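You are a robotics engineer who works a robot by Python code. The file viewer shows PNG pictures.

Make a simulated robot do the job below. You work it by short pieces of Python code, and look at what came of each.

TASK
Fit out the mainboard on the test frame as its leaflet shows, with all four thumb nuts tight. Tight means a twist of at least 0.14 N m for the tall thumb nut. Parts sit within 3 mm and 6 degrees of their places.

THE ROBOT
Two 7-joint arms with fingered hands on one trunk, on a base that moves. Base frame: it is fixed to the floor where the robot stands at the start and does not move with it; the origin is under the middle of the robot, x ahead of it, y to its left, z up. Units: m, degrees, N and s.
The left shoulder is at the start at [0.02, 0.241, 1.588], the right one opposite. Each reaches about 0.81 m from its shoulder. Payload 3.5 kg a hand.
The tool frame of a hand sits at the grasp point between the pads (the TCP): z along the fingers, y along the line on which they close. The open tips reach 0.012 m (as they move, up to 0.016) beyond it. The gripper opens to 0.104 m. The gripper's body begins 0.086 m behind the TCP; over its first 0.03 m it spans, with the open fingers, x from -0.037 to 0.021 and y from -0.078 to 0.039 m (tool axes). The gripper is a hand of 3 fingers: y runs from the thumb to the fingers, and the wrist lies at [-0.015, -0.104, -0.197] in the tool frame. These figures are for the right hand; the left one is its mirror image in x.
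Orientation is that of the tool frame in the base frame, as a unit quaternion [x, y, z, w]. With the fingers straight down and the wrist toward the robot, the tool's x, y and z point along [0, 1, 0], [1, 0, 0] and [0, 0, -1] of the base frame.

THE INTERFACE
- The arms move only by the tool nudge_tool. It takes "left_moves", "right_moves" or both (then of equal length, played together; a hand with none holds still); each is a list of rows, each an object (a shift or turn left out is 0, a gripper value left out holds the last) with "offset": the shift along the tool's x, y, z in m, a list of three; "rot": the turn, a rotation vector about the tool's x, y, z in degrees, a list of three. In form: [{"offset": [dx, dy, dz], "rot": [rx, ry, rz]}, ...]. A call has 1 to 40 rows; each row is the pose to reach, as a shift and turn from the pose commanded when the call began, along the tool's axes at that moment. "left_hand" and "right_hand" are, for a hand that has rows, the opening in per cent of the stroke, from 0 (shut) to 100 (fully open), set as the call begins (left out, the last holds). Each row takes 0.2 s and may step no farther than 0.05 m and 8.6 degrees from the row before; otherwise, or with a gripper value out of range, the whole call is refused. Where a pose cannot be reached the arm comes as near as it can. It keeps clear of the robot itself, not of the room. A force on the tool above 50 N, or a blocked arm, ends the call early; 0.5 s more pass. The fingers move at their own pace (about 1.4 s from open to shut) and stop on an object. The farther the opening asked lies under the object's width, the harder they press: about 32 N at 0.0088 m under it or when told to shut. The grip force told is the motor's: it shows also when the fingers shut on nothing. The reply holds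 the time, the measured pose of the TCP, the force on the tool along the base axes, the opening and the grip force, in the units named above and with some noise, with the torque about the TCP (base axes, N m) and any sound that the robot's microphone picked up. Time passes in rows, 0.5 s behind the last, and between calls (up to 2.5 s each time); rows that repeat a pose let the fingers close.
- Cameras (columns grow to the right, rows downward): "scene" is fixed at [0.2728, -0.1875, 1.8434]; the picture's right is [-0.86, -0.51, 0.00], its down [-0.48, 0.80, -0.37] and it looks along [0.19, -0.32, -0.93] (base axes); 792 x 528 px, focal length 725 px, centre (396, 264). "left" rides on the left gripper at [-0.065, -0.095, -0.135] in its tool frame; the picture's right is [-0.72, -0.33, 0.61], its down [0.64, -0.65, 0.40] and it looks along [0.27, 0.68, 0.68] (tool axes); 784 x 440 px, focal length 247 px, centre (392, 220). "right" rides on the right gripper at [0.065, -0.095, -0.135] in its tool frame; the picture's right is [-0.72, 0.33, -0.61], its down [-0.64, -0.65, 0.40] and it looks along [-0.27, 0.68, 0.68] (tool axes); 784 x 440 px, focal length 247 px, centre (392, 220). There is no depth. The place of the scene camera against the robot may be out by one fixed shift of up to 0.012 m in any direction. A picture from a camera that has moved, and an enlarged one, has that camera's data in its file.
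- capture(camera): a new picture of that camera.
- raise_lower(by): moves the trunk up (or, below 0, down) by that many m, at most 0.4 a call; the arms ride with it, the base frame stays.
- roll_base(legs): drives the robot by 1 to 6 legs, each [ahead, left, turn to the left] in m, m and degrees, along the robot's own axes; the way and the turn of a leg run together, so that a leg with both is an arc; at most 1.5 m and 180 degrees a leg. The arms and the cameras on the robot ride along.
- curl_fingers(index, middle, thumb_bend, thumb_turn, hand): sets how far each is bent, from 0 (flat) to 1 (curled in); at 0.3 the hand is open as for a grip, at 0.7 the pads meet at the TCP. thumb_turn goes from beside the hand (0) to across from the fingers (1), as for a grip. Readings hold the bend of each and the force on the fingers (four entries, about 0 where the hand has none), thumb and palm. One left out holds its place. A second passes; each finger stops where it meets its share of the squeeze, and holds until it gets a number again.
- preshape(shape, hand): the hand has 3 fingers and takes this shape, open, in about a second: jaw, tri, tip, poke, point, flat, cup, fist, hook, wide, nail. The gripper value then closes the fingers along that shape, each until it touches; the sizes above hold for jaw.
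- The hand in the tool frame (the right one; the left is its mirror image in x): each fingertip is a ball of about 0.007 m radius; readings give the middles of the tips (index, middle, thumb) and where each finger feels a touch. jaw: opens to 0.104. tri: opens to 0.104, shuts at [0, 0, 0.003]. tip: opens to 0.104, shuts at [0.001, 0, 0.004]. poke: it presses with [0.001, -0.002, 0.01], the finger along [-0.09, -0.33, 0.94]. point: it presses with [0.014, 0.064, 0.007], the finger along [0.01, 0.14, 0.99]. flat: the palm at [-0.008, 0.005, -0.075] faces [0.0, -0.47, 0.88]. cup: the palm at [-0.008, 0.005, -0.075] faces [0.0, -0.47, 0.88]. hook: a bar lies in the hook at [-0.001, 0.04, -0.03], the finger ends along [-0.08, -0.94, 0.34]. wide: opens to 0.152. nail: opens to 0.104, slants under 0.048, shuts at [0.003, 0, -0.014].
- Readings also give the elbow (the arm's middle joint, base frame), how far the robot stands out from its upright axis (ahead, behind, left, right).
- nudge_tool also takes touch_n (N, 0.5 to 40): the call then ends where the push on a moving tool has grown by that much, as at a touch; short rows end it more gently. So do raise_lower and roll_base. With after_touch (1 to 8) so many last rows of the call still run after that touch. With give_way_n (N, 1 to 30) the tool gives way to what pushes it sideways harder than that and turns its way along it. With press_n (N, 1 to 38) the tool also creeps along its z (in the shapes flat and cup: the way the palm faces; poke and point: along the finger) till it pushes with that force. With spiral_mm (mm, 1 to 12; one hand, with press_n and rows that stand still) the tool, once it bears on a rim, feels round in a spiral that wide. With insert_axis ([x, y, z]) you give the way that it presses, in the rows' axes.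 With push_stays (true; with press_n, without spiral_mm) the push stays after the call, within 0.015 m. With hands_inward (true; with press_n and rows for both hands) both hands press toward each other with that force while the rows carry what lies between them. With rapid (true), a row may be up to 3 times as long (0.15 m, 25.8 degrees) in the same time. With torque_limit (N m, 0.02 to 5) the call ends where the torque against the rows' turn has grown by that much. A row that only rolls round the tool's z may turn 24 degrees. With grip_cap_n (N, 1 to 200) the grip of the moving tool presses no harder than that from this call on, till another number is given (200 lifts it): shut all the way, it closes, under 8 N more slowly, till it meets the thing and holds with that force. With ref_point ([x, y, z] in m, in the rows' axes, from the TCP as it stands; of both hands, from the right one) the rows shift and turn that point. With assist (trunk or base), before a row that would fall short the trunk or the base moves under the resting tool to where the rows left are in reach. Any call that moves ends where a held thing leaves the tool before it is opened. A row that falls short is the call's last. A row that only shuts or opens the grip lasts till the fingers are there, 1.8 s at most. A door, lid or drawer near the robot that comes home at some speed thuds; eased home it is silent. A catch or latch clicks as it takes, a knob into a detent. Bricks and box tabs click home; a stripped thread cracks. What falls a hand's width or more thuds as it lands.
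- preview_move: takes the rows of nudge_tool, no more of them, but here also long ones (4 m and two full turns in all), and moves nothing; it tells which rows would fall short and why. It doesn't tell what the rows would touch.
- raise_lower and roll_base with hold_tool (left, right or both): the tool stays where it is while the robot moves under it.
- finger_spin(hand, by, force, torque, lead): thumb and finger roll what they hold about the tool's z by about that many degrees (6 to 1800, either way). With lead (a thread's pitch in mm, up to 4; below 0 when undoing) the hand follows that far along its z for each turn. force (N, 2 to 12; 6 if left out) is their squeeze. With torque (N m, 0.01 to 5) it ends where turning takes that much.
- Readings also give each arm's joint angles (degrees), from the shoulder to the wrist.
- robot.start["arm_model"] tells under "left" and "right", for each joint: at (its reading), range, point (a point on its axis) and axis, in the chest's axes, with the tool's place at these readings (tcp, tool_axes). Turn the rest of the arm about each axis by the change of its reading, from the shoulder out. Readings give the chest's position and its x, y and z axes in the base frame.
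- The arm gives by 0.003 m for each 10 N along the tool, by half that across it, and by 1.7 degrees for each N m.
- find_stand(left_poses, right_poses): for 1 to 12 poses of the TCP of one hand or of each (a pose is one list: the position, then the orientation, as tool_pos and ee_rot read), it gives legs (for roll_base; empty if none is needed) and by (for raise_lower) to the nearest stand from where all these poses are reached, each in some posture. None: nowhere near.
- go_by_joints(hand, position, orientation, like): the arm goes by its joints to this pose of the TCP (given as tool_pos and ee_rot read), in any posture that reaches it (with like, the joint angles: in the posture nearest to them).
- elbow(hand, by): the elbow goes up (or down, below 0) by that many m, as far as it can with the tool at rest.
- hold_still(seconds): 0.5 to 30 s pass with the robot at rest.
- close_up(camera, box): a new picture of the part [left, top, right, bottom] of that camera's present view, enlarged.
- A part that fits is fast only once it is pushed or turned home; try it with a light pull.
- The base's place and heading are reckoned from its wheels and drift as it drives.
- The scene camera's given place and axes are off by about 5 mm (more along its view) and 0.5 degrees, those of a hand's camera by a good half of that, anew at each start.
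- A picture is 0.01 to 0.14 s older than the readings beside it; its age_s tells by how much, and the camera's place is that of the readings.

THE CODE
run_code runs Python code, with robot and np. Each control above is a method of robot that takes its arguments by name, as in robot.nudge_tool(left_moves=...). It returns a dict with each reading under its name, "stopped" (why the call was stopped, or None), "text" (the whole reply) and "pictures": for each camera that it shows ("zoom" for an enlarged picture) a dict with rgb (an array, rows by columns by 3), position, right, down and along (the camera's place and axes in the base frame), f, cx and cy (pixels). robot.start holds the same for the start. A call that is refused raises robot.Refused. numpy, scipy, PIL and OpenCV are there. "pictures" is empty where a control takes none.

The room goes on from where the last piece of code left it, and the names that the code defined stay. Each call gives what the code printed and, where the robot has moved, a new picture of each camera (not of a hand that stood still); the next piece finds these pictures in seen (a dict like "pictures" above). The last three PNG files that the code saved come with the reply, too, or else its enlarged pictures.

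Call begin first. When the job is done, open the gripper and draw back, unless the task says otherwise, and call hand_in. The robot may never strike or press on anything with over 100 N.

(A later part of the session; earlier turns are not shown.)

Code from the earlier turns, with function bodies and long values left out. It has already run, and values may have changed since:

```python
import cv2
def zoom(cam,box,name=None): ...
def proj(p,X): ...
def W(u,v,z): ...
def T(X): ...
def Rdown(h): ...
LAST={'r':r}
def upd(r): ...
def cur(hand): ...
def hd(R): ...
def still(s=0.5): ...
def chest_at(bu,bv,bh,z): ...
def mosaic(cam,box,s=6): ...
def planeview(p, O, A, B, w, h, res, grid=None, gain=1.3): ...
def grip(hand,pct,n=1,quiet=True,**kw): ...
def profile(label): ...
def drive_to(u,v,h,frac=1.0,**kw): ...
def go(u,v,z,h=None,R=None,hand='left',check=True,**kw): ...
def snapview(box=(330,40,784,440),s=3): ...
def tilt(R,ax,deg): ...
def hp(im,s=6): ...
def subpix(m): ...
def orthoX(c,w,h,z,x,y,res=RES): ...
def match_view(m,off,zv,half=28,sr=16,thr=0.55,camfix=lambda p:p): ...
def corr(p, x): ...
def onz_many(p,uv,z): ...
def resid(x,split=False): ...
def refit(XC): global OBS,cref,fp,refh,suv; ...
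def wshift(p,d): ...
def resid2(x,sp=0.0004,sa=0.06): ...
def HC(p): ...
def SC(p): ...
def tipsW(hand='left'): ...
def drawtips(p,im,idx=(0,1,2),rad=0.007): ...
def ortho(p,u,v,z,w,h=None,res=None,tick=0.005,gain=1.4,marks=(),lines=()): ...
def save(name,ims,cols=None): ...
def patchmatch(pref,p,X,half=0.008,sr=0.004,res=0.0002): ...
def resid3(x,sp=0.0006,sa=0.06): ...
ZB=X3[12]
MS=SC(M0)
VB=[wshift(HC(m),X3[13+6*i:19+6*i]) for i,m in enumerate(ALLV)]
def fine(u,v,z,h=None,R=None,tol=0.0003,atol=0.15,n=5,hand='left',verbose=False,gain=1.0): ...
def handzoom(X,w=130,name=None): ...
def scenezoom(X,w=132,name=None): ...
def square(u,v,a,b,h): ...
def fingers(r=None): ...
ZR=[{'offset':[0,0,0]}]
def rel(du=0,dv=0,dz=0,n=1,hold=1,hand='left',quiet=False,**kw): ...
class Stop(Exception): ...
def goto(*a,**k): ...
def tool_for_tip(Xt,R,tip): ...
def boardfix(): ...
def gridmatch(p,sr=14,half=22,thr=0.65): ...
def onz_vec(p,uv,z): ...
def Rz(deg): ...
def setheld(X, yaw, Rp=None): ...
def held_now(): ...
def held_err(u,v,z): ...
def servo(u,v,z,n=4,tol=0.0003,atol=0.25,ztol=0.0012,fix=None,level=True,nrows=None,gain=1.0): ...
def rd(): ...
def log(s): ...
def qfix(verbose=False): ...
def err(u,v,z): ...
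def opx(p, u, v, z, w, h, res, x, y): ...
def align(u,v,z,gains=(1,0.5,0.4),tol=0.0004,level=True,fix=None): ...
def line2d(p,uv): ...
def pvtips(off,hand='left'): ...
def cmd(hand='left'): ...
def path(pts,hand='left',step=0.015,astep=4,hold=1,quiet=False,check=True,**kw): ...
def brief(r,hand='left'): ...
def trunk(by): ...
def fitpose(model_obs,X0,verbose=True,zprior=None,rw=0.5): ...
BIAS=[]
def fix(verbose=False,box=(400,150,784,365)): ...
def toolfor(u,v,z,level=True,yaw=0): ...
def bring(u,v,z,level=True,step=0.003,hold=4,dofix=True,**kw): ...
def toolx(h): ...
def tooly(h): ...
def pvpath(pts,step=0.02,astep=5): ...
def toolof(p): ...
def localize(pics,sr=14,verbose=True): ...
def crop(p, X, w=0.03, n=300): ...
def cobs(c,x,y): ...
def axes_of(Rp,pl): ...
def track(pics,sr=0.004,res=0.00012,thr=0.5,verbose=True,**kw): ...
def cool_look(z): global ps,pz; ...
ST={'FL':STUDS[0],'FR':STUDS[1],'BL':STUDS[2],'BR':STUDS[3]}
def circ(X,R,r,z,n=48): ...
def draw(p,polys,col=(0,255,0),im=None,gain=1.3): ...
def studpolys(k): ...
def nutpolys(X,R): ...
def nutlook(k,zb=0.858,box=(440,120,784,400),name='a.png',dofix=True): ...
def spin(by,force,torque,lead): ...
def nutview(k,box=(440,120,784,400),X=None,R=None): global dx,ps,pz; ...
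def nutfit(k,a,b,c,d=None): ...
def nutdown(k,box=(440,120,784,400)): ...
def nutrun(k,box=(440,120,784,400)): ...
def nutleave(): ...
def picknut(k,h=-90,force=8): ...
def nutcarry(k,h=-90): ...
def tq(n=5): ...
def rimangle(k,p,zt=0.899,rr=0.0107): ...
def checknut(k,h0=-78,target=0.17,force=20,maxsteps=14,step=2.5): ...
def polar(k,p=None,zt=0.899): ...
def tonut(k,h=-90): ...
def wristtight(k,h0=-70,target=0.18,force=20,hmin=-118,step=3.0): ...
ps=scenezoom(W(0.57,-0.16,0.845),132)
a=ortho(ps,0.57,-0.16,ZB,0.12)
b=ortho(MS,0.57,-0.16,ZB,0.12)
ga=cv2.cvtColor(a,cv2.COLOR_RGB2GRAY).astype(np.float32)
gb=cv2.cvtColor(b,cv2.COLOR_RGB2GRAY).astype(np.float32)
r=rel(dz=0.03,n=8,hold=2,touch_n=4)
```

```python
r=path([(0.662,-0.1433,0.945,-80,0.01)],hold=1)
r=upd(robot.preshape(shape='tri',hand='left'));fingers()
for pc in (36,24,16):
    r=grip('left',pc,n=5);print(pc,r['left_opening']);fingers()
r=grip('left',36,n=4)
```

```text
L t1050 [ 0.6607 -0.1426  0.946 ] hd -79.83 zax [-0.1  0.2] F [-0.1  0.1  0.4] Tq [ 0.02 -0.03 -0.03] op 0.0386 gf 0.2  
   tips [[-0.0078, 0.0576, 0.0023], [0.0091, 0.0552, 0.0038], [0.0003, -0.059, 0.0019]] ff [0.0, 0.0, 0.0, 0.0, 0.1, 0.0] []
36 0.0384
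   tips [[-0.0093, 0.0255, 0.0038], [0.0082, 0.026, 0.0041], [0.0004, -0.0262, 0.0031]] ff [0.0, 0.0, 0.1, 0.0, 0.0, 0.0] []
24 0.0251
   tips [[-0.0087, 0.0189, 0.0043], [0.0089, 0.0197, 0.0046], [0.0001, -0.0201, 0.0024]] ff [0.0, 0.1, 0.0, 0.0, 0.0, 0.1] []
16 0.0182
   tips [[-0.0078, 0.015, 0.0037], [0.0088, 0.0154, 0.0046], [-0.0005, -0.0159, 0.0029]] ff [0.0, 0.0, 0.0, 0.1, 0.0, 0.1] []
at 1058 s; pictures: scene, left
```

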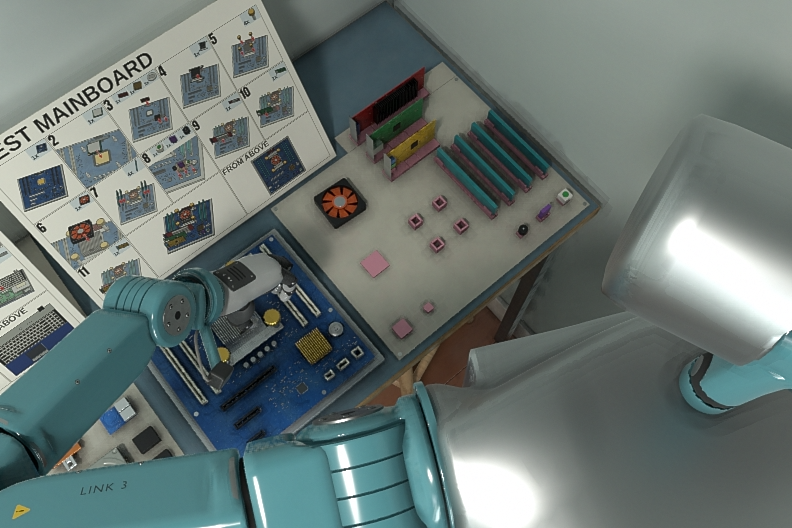

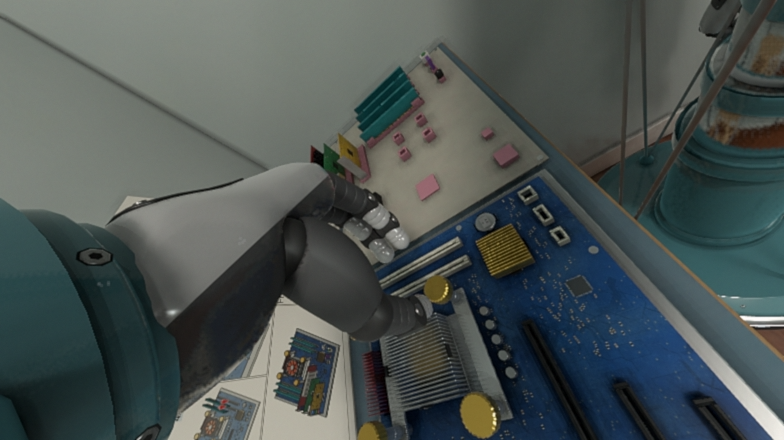

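```python
def tritight(k,h0=-78,target=0.185,force=22,hmin=-112,step=3.0,approach=True):
    s=np.array(ST[k]);c=s-0.0008*tooly(h0)
    grip('left',34,n=3)
    if approach:
        p=T(cmd()[0])
        r=path([(p[0],p[1],max(p[2],0.915),None,0.005),(p[0],p[1],max(p[2],0.93),h0,0.01),(*c,0.93,h0,0.02),(*c,0.915,h0,0.006)],hold=2,quiet=True)
        BIAS.clear();fix(False,(440,120,784,400))
    b=T(np.sum(BIAS,0)[:3])/(len(BIAS)+0.5)
    r=path([(c[0]-b[0],c[1]-b[1],0.8975-b[2],h0,0.004)],hold=3,astep=4,touch_n=3,quiet=True);assert not r['stopped']
    fix(False,(440,120,784,400));print('TCP',T(LAST['true'][0]),'want',c)
    Ps=[polar(k)]
    r=upd(robot.nudge_tool(left_moves=ZR*8,left_hand=0,grip_cap_n=force));brief(r);fingers()
    t,f=tq(2);print('gripped',np.round(t,3),np.round(f,1));Ps.append(polar(k));ok=False
    while hd(cur('left')[1])>hmin and np.hypot(f[0],f[1])<7:
        st=step if t[2]<0.11 else 1.5
        r=upd(robot.nudge_tool(left_moves=[{'rot':[0,0,st/2]},{'rot':[0,0,st]},{'rot':[0,0,st]}]));hrd='heard' in r['text']
        if r['stopped'] or hrd: print(r['text']);break
        t,f=tq(2 if t[2]<0.1 else 4);r=LAST['r'];print('hd %.1f'%hd(cur('left')[1]),'Tz %.3f'%t[2],'F',np.round(f,1),'ff',r['left_finger forces'])
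        Ps.append(polar(k))
        if t[2]>=target:
            t,f=tq(6);print('  confirm %.3f'%t[2])
            if t[2]>=target-0.012: ok=True;break
    r=grip('left',34,n=5,quiet=False);Ps.append(polar(k))
    save('a.png',[np.clip(P*1.6,0,255).astype(np.uint8) for P in Ps],1)
    return ok
print(tritight('FR'))
```

```text
TCP [ 0.6615 -0.1422  0.8977] want [ 0.6618 -0.142 ]
L t1065 [ 0.6626 -0.1423  0.8967] hd -77.99 zax [-0.   0.1] F [ 0.2  1.1 -0.6] Tq [-0.04 -0.03  0.03] op 0.012 gf 21.3  
   tips [[-0.0096, 0.0126, 0.004], [0.0079, 0.0136, 0.0041], [-0.0002, -0.0153, 0.0036]] ff [9.3, 11.3, 0.0, 0.0, 20.2, 0.0] [('left_touch', [[-0.0067, 0.0081, 0.004], [0.0058, 0.0104, 0.005], [-0.0009, -0.0096, 0.0035]])]
gripped [-0.003 -0.022  0.05 ] [ 0.9  0.3 -0.1]
hd -80.7 Tz 0.040 F [1.8 1.7 0. ] ff [10.1, 11.4, 0.0, 0.0, 21.8, 0.0]
hd -83.9 Tz 0.065 F [ 1.3  1.3 -0.3] ff [12.2, 12.9, 0.0, 0.0, 22.3, 0.0]
hd -86.9 Tz 0.100 F [-2.7  0.8 -2.5] ff [11.3, 10.1, 0.0, 0.0, 21.5, 0.0]
hd -89.6 Tz 0.140 F [-3.5  0.9 -2.3] ff [10.3, 11.5, 0.1, 0.0, 21.5, 0.0]
hd -91.3 Tz 0.148 F [-2.   0.8 -0. ] ff [10.9, 16.0, 0.1, 0.0, 20.3, 0.0]
hd -92.8 Tz 0.127 F [-3.3  1.1  0.2] ff [9.4, 10.0, 0.0, 0.0, 20.4, 0.0]
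hd -94.3 Tz 0.112 F [-2.6  1.6 -0. ] ff [10.5, 11.2, 0.0, 0.0, 21.1, 0.0]
hd -95.8 Tz 0.098 F [-3.1  1.5  0.1] ff [11.9, 10.4, 0.0, 0.0, 22.1, 0.1]
hd -98.7 Tz 0.120 F [-0.7  0.6  0.2] ff [11.1, 11.0, 0.1, 0.1, 21.0, 0.0]
hd -100.2 Tz 0.150 F [-0.8  0.1 -0.1] ff [11.3, 12.3, 0.1, 0.1, 21.7, 0.0]
hd -101.7 Tz 0.170 F [-1.  -0.3 -0. ] ff [10.9, 13.2, 0.1, 0.0, 21.7, 0.0]
hd -102.9 Tz 0.155 F [-1.1 -0.8 -0.3] ff [13.8, 17.3, 0.0, 0.0, 21.6, 0.0]
hd -104.9 Tz 0.177 F [-0.9  0.4  0.1] ff [11.8, 16.5, 0.1, 0.0, 22.0, 0.0]
hd -106.1 Tz 0.152 F [-1.   0.  -0.1] ff [11.9, 16.6, 0.1, 0.1, 21.8, 0.0]
hd -107.6 Tz 0.167 F [-0.4  0.4 -0.4] ff [10.0, 14.7, 0.0, 0.1, 20.8, 0.1]
hd -109.2 Tz 0.175 F [-0.5  0.1 -0.2] ff [10.4, 14.7, 0.1, 0.0, 21.4, 0.0]
hd -110.5 Tz 0.188 F [ 0.   0.1 -0. ] ff [10.9, 14.9, 0.1, 0.0, 21.7, 0.0]
  confirm 0.088
hd -113.9 Tz 0.135 F [-2.8  2.5 -0.2] ff [13.1, 12.9, 0.1, 0.1, 21.7, 0.1]
L t1119 [ 0.6611 -0.1411  0.896 ] hd -114.05 zax [-0.1  0. ] F [-0.4 -0.7 -0.2] Tq [0.01 0.03 0.02] op 0.0319 gf 0.0  
False
at 1119 s; pictures: scene, left, a.png
```

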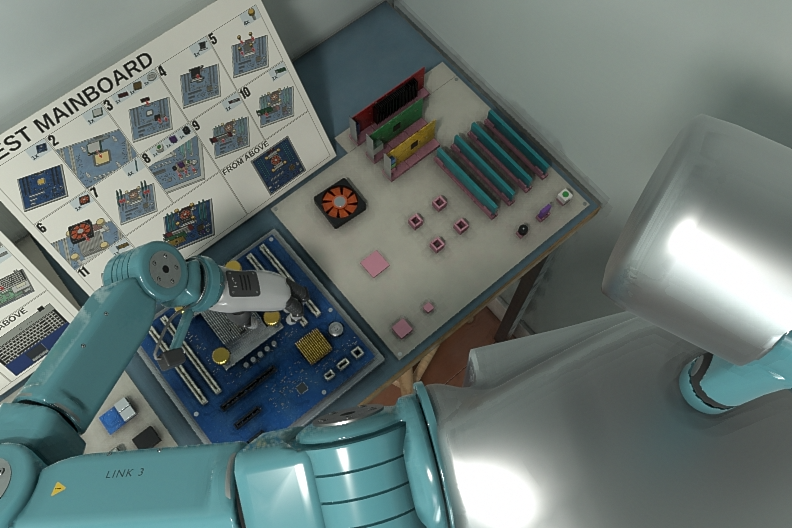

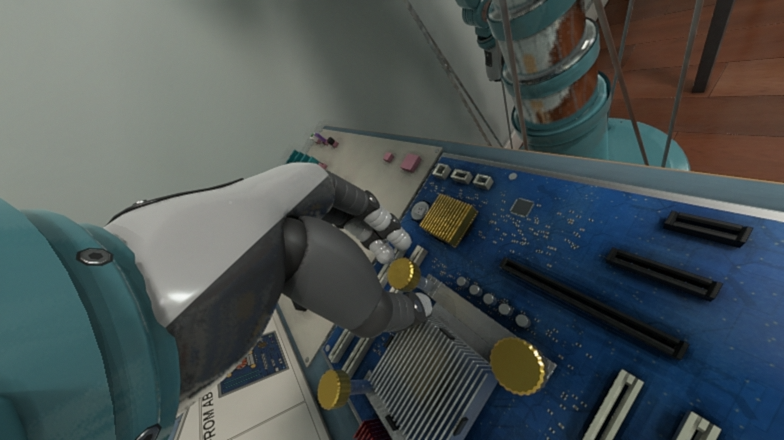

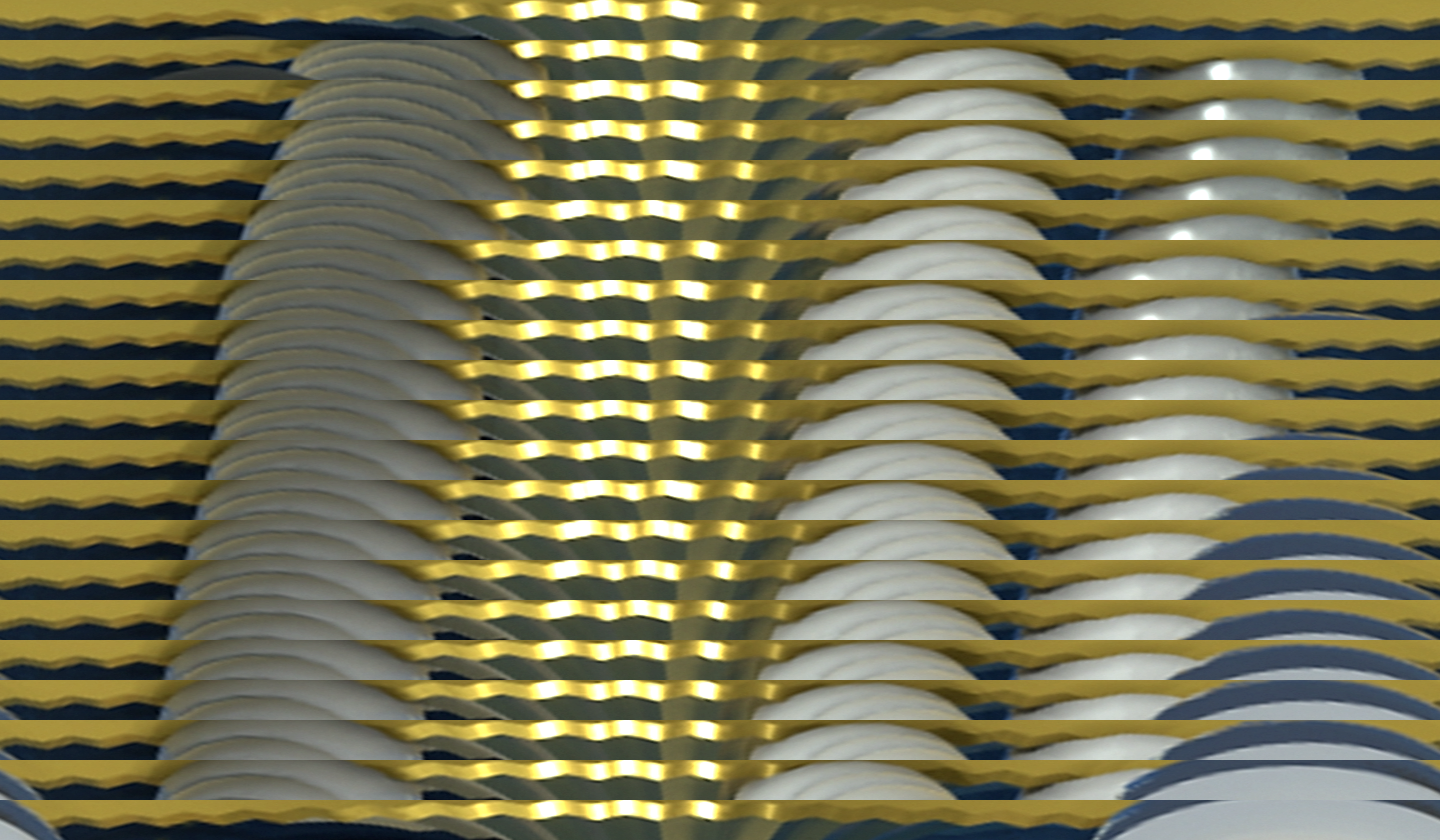

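```python
def tritight(k,h0=-75,target=0.2,force=27,hmin=-112,step=3.0,approach=True,name='a.png'):
    s=np.array(ST[k]);c=s-0.0008*tooly(h0)
    grip('left',34,n=3)
    if approach:
        p=T(cmd()[0])
        r=path([(p[0],p[1],max(p[2],0.915),None,0.005),(p[0],p[1],max(p[2],0.93),h0,0.01),(*c,0.93,h0,0.02),(*c,0.915,h0,0.006)],hold=2,quiet=True)
        BIAS.clear();fix(False,(440,120,784,400))
    b=T(np.sum(BIAS,0)[:3])/(len(BIAS)+0.5)
    r=path([(c[0]-b[0],c[1]-b[1],0.8975-b[2],h0,0.004)],hold=3,astep=4,touch_n=3,quiet=True);assert not r['stopped']
    Ps=[polar(k)]
    r=upd(robot.nudge_tool(left_moves=ZR*8,left_hand=0,grip_cap_n=force));brief(r)
    t,f=tq(2);Ps.append(polar(k));ok=False;log=['%.3f'%t[2]]
    while hd(cur('left')[1])>hmin and np.hypot(f[0],f[1])<7:
        st=step if t[2]<0.15 else 2.0
        r=upd(robot.nudge_tool(left_moves=[{'rot':[0,0,st/2]},{'rot':[0,0,st]},{'rot':[0,0,st]}]));hrd='heard' in r['text']
        if r['stopped'] or hrd: print(r['text']);break
        t,f=tq(2 if t[2]<0.12 else 4);r=LAST['r'];log.append('%.0f:%.3f(%.0fN)'%(hd(cur('left')[1]),t[2],np.hypot(f[0],f[1])))
        Ps.append(polar(k))
        if t[2]>=target: ok=True;break
    print(k,' '.join(log))
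    r=grip('left',34,n=5);Ps.append(polar(k))
    save(name,[np.clip(P*1.6,0,255).astype(np.uint8)[:,400:1000] for P in Ps],1)
    return ok
print(tritight('FR',approach=False))
print(tritight('FL',name='b.png'))
```

```text
L t1125 [ 0.6618 -0.142   0.8964] hd -75.12 zax [-0.1 -0.1] F [ 0.1 -0.3 -0.3] Tq [-0.06 -0.01  0.04] op 0.0105 gf 18.5  
FR 0.025 -78:0.055(1N) -81:0.060(2N) -84:0.070(2N) -87:0.105(1N) -90:0.140(3N) -93:0.180(3N) -95:0.173(3N) -97:0.190(4N) -99:0.210(3N)
True
L t1159 [ 0.6603 -0.0581  0.8958] hd -75.01 zax [-0.2 -0.2] F [-1.  -1.4 -0.5] Tq [-0.01 -0.01  0.01] op 0.0127 gf 19.0  
FL 0.005 -78:0.005(3N) -81:0.070(2N) -84:0.055(3N) -87:0.075(5N) -90:0.075(6N) -93:0.100(6N) -96:0.075(5N) -99:0.025(8N)
False
at 1179 s; pictures: scene, left, a.png, b.png
```

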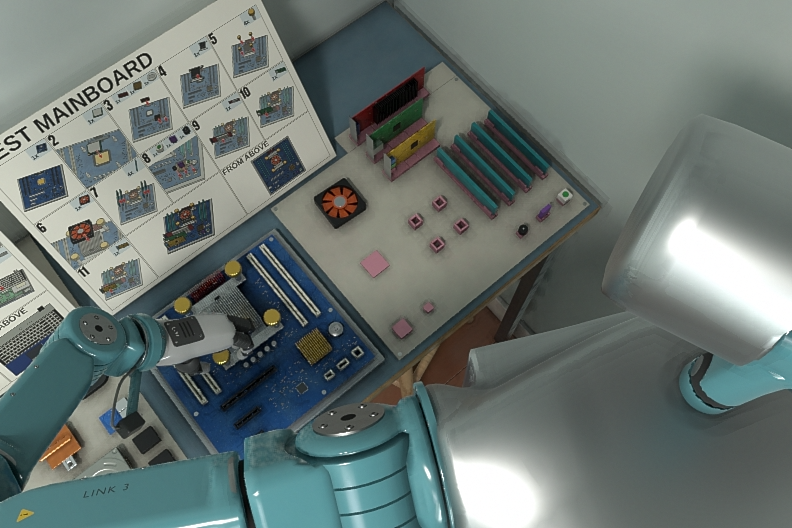

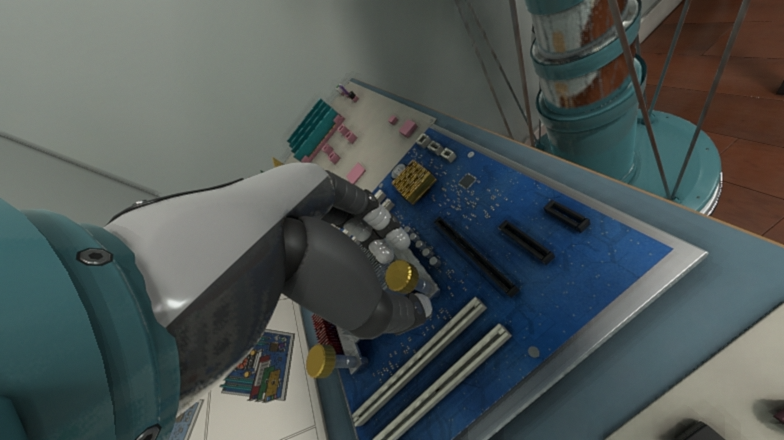

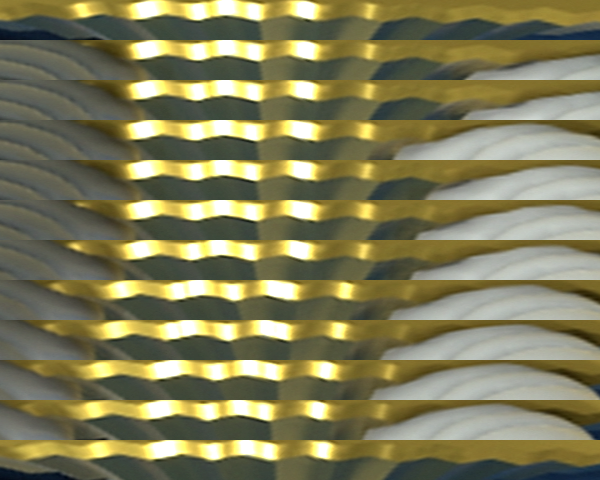

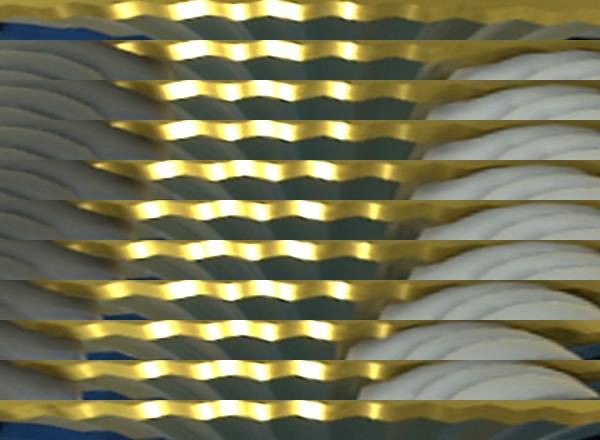

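```python
for i in range(4):
    ok=tritight('FL',force=23,name='b.png',step=4.0)
    if ok: break
print(ok)
```

```text
L t1187 [ 0.6623 -0.0576  0.8957] hd -74.78 zax [-0.2  0.2] F [-1.1  1.6  0.4] Tq [0.   0.   0.02] op 0.0161 gf 16.4  
FL -0.015 -79:0.015(3N) -83:0.055(3N) -87:0.115(5N) -91:0.120(3N) -95:0.108(3N) -99:0.105(3N) -103:0.160(3N) -105:0.145(3N) -109:0.122(3N) -113:0.140(3N)
L t1222 [ 0.6614 -0.0586  0.8969] hd -75.01 zax [ 0.3 -0.2] F [ 1.2  0.1 -0.2] Tq [ 0.02 -0.    0.02] op 0.0155 gf 16.0  
FL 0.020 -79:-0.005(3N) -83:0.045(3N) -87:0.080(4N) -91:0.135(3N) -95:0.160(2N) -97:0.182(3N) -99:0.177(3N) -100:0.138(3N) -104:0.177(0N) -107:0.103(3N) -111:0.165(2N) -113:0.173(4N)
L t1265 [ 0.6616 -0.059   0.8961] hd -75.01 zax [ 0.1 -0.1] F [0.  1.2 0.7] Tq [-0.03 -0.02 -0.01] op 0.0116 gf 23.2  
FL -0.025 -79:-0.010(1N) -83:0.115(0N) -86:0.165(2N) -89:0.188(3N) -91:0.100(1N) -95:0.070(1N) -99:0.155(2N) -100:0.180(3N) -102:0.220(1N)
True
at 1288 s; pictures: scene, left, b.png
```

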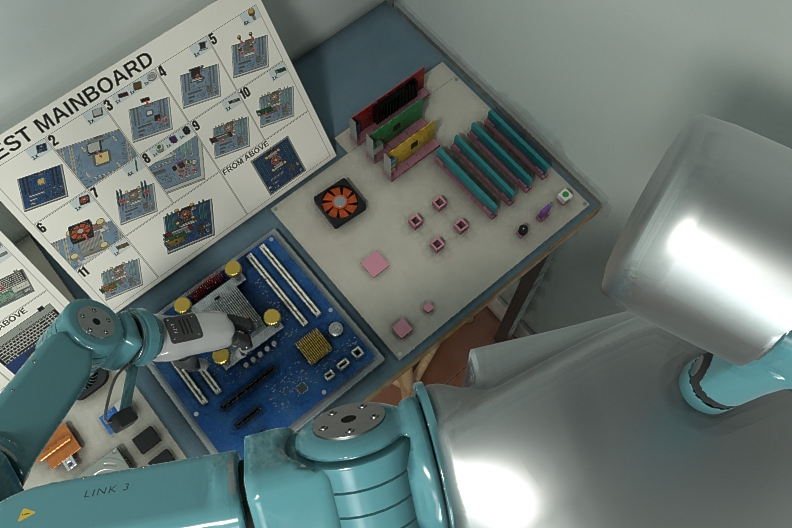

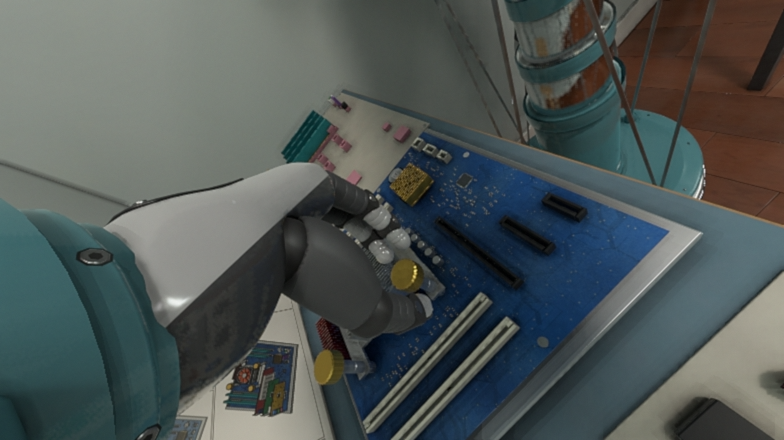

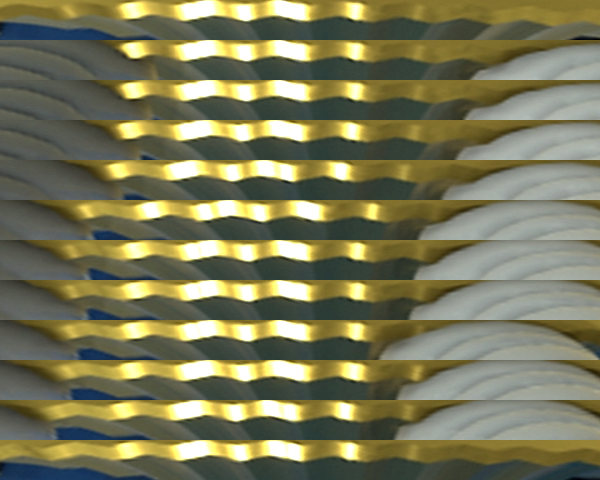

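```python
for i in range(5):
    ok=tritight('BR',force=23,name='a.png',step=4.0)
    if ok: break
print(ok)
```

```text
L t1299 [ 0.7543 -0.141   0.8977] hd -74.89 zax [-0.1 -0. ] F [0.1 1.8 0. ] Tq [-0.01  0.03  0.02] op 0.0129 gf 23.2  
BR -0.035 -79:0.000(4N) -83:0.065(3N) -87:0.080(3N) -91:0.060(3N) -95:0.085(3N) -99:0.100(3N) -103:0.090(3N) -107:0.080(2N) -111:0.140(3N) -115:0.105(3N)
L t1331 [ 0.7539 -0.1417  0.8964] hd -75.01 zax [-0.   0.1] F [-1.9 -1.  -0.1] Tq [-0.03 -0.    0.02] op 0.0116 gf 23.7  
BR 0.000 -79:0.025(1N) -83:0.065(1N) -87:0.075(2N) -91:0.105(2N) -95:0.145(2N) -99:0.128(0N) -103:0.085(1N) -107:0.105(2N) -111:0.135(3N) -115:0.145(3N)
L t1365 [ 0.7548 -0.1427  0.8976] hd -75.12 zax [0.1 0.1] F [-0.3  2.8 -0.2] Tq [-0.04 -0.01 -0.07] op 0.0136 gf 23.3  
BR -0.025 -79:0.015(3N) -83:0.080(3N) -87:0.120(3N) -91:0.140(3N) -95:0.163(2N) -97:0.168(2N) -99:0.203(0N)
True
at 1385 s; pictures: scene, left, a.png
```

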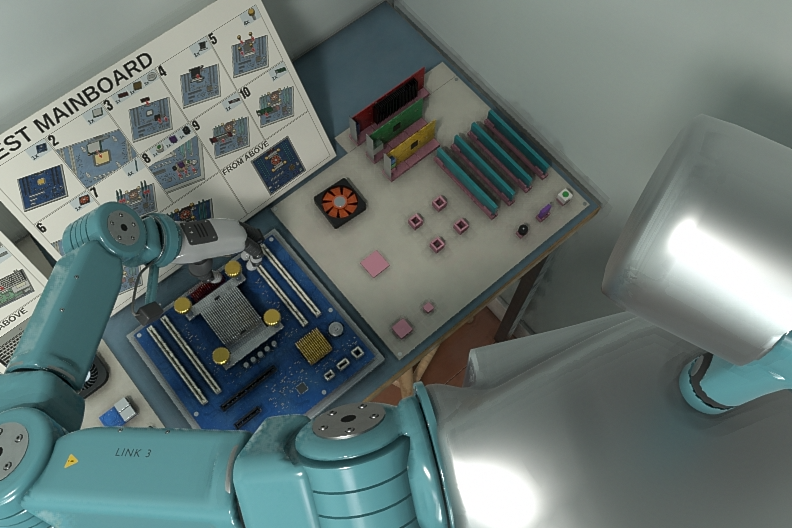

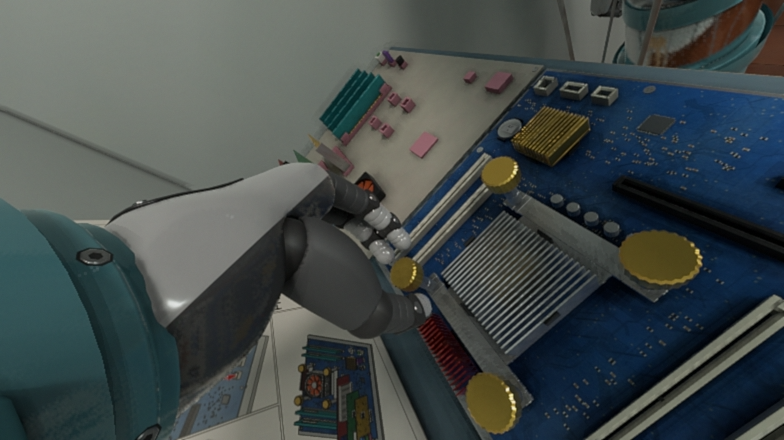

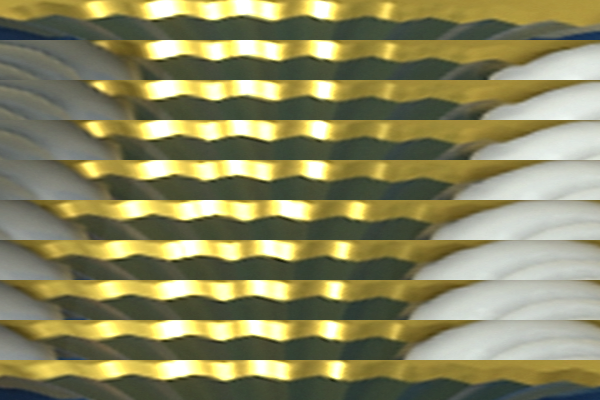

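```python
print(tritight('BR',force=25,name='a.png',step=4.0,target=0.22))
for i in range(2):
    ok=tritight('BL',force=25,name='b.png',step=4.0,target=0.215)
    if ok: break
print(ok)
```

```text
L t1393 [ 0.7539 -0.1422  0.8972] hd -74.89 zax [0.1 0. ] F [-0.5 -0.7  0. ] Tq [-0.03 -0.01  0.  ] op 0.0134 gf 17.4  
BR 0.000 -79:0.070(2N) -83:0.160(3N) -85:0.175(4N) -87:0.168(3N) -89:0.105(5N) -92:0.130(11N)
False
L t1420 [ 0.7529 -0.0591  0.8963] hd -75.12 zax [0. 0.] F [ 2.7 -0.5  0.5] Tq [-0.03 -0.01 -0.06] op 0.012 gf 17.1  
BL -0.015 -79:0.020(3N) -83:0.045(1N) -87:0.115(0N) -91:0.135(1N) -95:0.158(2N) -97:0.180(2N) -99:0.200(2N) -101:0.158(4N) -103:0.112(2N) -107:0.090(3N) -111:0.130(1N) -115:0.193(2N)
L t1462 [ 0.7544 -0.0577  0.896 ] hd -75.12 zax [0.1 0. ] F [ 1.2  2.2 -0.2] Tq [-0.02 -0.01 -0.01] op 0.0122 gf 25.0  
BL -0.010 -79:0.040(3N) -83:0.135(3N) -87:0.170(1N) -89:0.215(1N)
True
at 1475 s; pictures: scene, left, a.png, b.png
```

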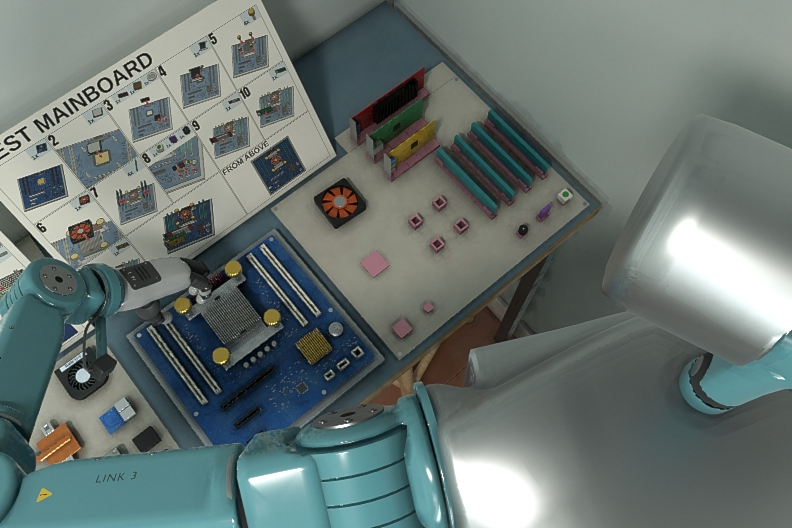

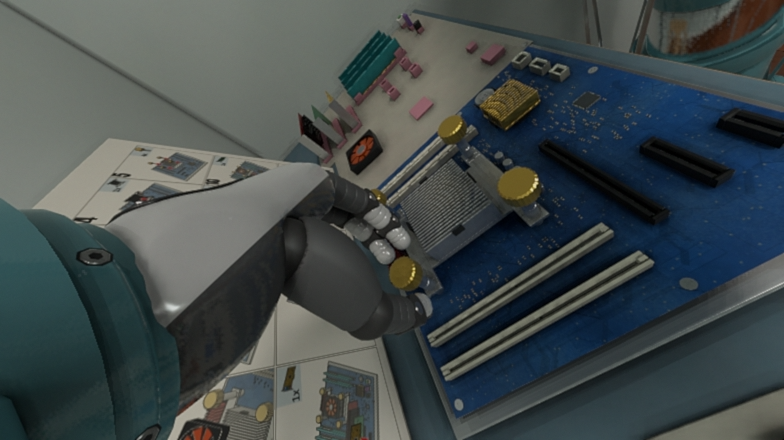

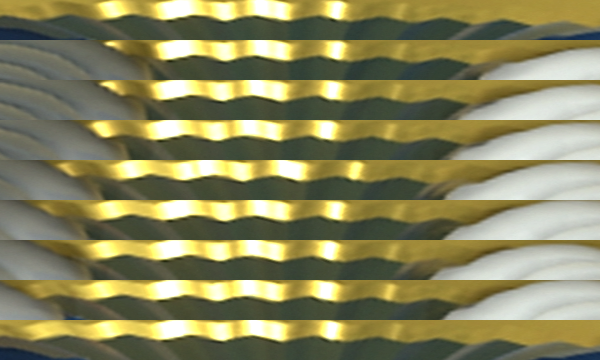

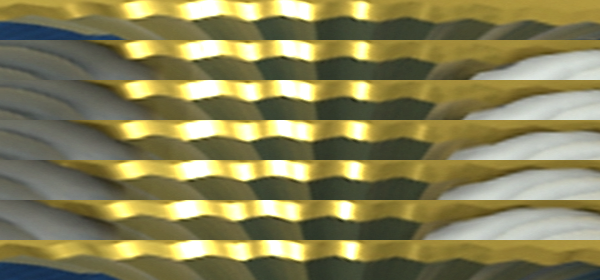

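```python
p=T(cmd()[0])
r=path([(p[0],p[1],0.915,None,0.005),(p[0],p[1],0.95,-90,0.01),(0.72,-0.02,0.97,-90,0.02)],hold=2)
pf=scenezoom(W(0.768,-0.337,0.84),100)
pc_=scenezoom(W(0.708,-0.1008,0.88),100)
save('a.png',[pf['rgb'],pc_['rgb']])
save('b.png',[ortho(pf,0.768,-0.337,0.845,0.09,gain=2.2),ortho(pc_,0.708,-0.1008,0.882,0.09)])
```

```text
L t1478 [ 0.7197 -0.0192  0.9691] hd -89.98 zax [ 0.2 -0.2] F [-0.3  0.4  0.2] Tq [-0.02 -0.01  0.  ] op 0.0366 gf 0.0
at 1477 s; pictures: scene, left, a.png, b.png
```

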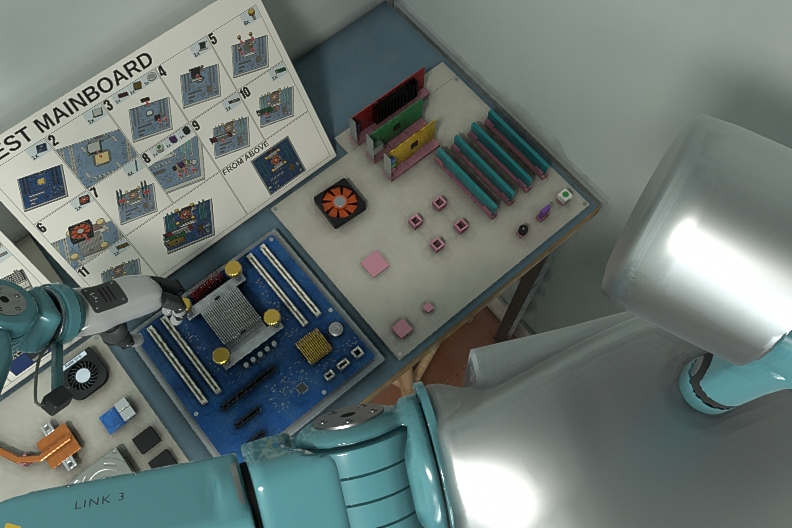

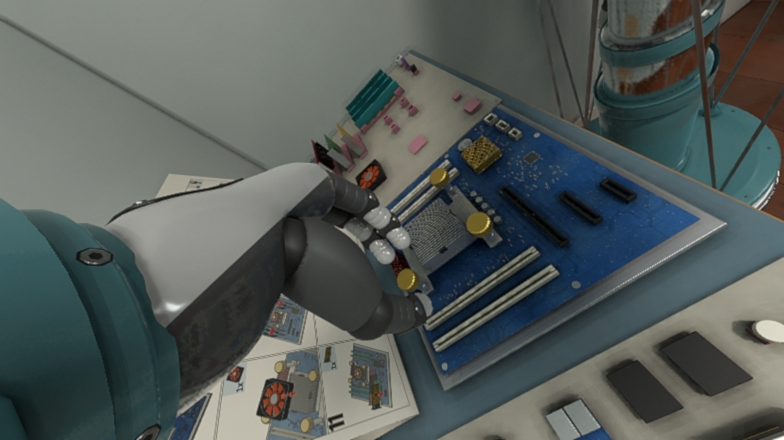

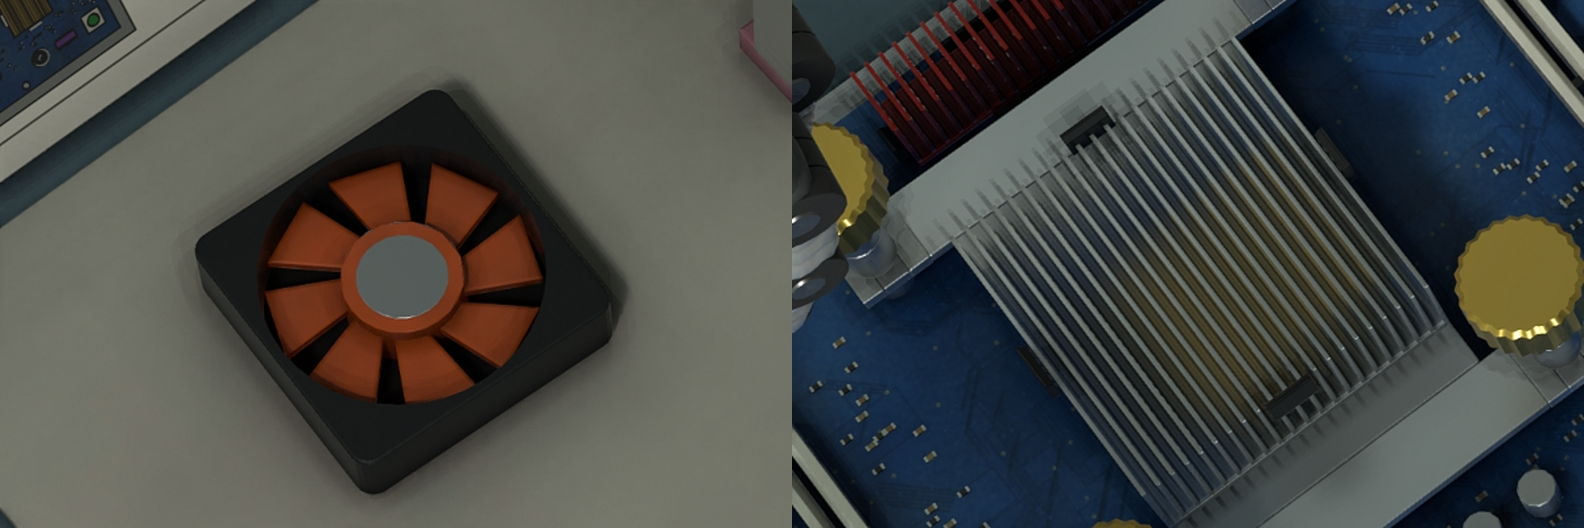

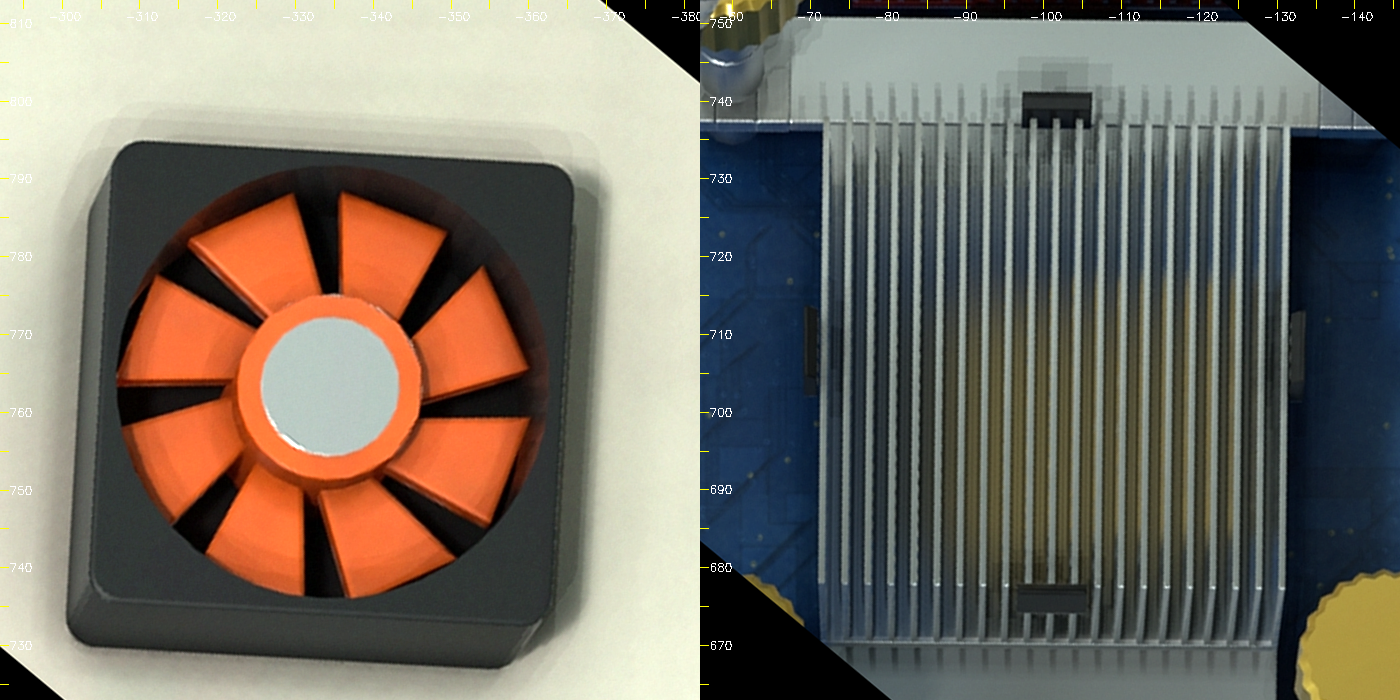

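```python
def rrect(X,R,a,b,z,rad=0.0,n=6):
    pts=[]
    for (sa,sb,t0) in ((1,1,0),(-1,1,90),(-1,-1,180),(1,-1,270)):
        for t in np.radians(np.linspace(t0,t0+90,n if rad else 1)):
            pts.append(W(sa*(a/2-rad)+rad*np.cos(t),sb*(b/2-rad)+rad*np.sin(t),z))
    return X+np.array(pts)@R.T
def fanpolys(X,R,h=0.015): return [rrect(X,R,0.06,0.06,0,0.004),rrect(X,R,0.06,0.06,h,0.004),circ(X,R,0.0277,h)]
XF=W(0.7660,-0.3360,0.8252);RF=Rz(-3.1)
ims=[draw(pf,fanpolys(XF,RF),gain=2.2)]
for i in range(7,11):
    p=VB[i]
    c=proj(p,XF)
    if 0<c[0]<p['rgb'].shape[1] and 0<c[1]<p['rgb'].shape[0]: print(i,c);ims.append(draw(p,fanpolys(XF,RF),gain=2.0))
save('a.png',ims,2)
```

```text
7 [234.3322 814.7701]
8 [ 38.0904 996.6541]
10 [231.3612 600.5578]
at 1477 s; pictures: none, as the robot has not moved
```

```python
print([i.shape for i in ims])
out=[ims[0]]
for im,i in zip(ims[1:],(7,8,10)):
    c=proj(VB[i],XF).astype(int);y0=max(c[1]-250,0);x0=max(c[0]-300,0);out.append(im[y0:y0+500,x0:x0+700])
save('c.png',out,2)
```

```text
[(528, 792, 3), (1020, 1362, 3), (1020, 1362, 3), (1020, 1362, 3)]
at 1477 s; pictures: c.png
```

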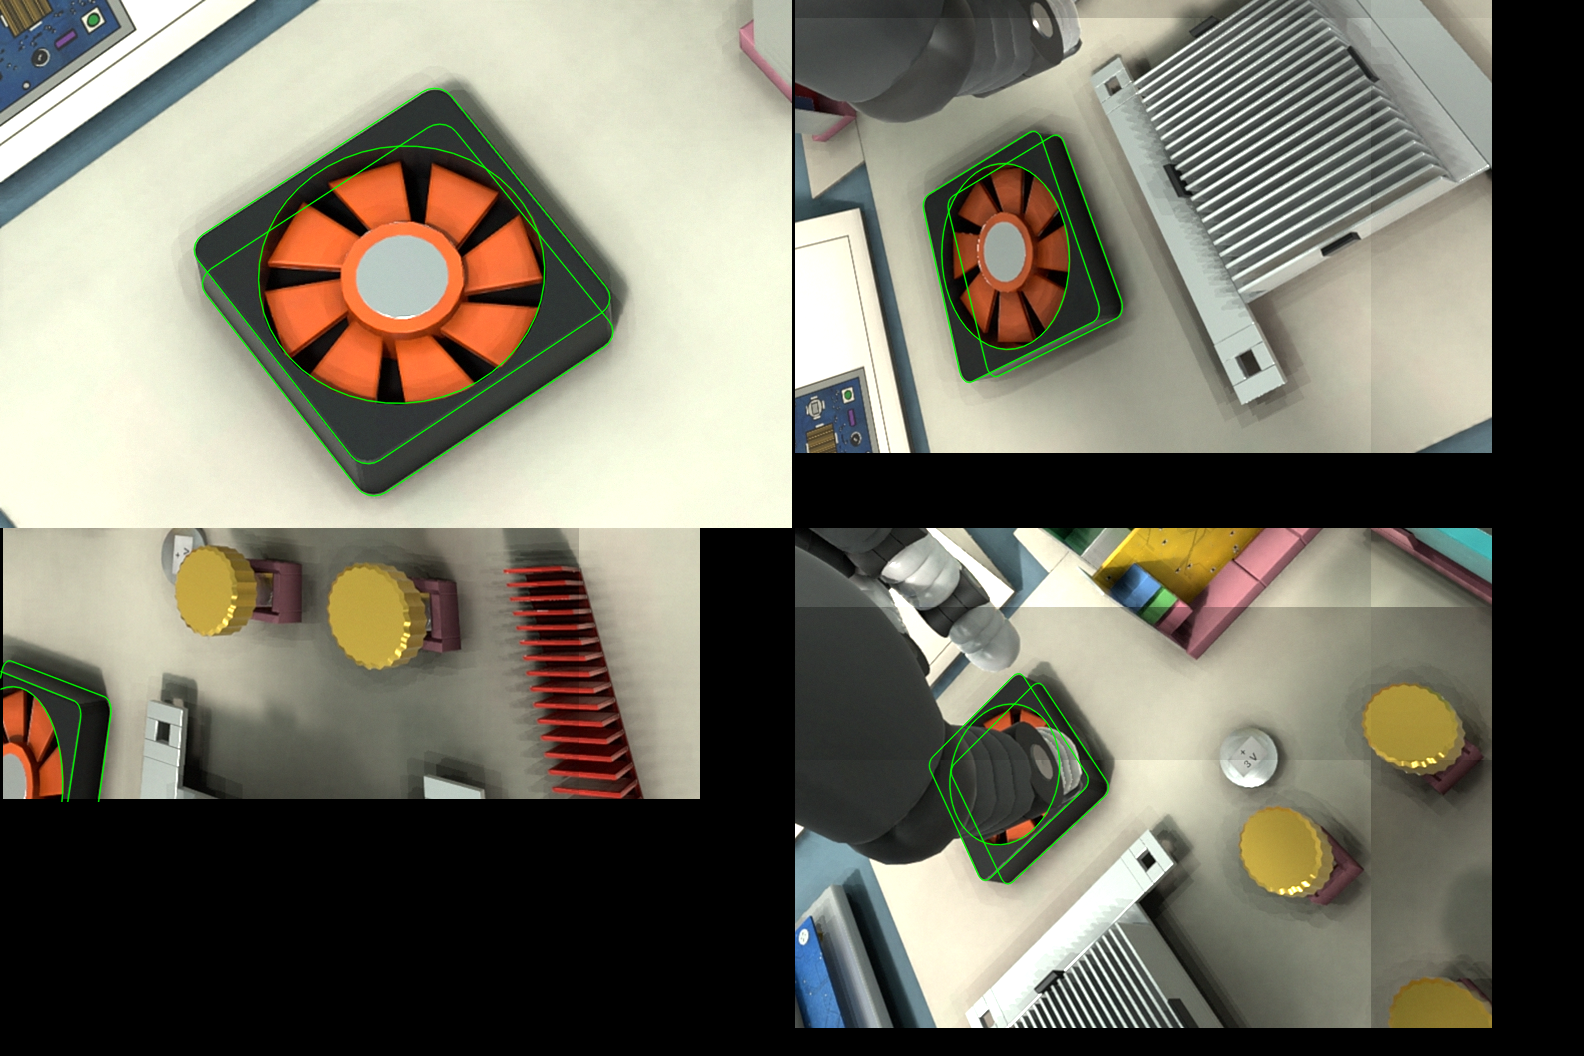

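```python
h=-93.1
grip('left',68,n=5)
r=path([(0.73,-0.10,0.97,h,0.025),(0.766,-0.336,0.95,h,0.025),(0.766,-0.3362,0.87,h,0.012)],hold=2);fingers()
r=path([(0.766,-0.3362,0.8395,h,0.004)],hold=3,touch_n=2.5);fingers()
p=HC(zoom('left',[330,180,560,330]));save('a.png',draw(p,fanpolys(XF,RF),gain=1.8))
```

```text
L t1484 [ 0.7658 -0.3369  0.8699] hd -93.02 zax [-0.   0.1] F [0.2 0.1 1.5] Tq [ 0.01  0.01 -0.03] op 0.0679 gf 0.0  
   tips [[-0.0089, 0.0431, 0.0042], [0.0085, 0.0432, 0.0038], [0.0, -0.0428, 0.0027]] ff [0.1, 0.1, 0.0, 0.1, 0.1, 0.1] []
L t1486 [ 0.7658 -0.337   0.8394] hd -93.02 zax [-0.   0.1] F [ 0.1 -0.3 -0.5] Tq [-0.01 -0.    0.01] op 0.0679 gf 0.1  
   tips [[-0.0089, 0.0431, 0.0042], [0.0085, 0.0432, 0.0038], [0.0, -0.0428, 0.0027]] ff [0.0, 0.0, 0.1, 0.0, 0.0, 0.1] []
at 1486 s; pictures: scene, left, a.png
```

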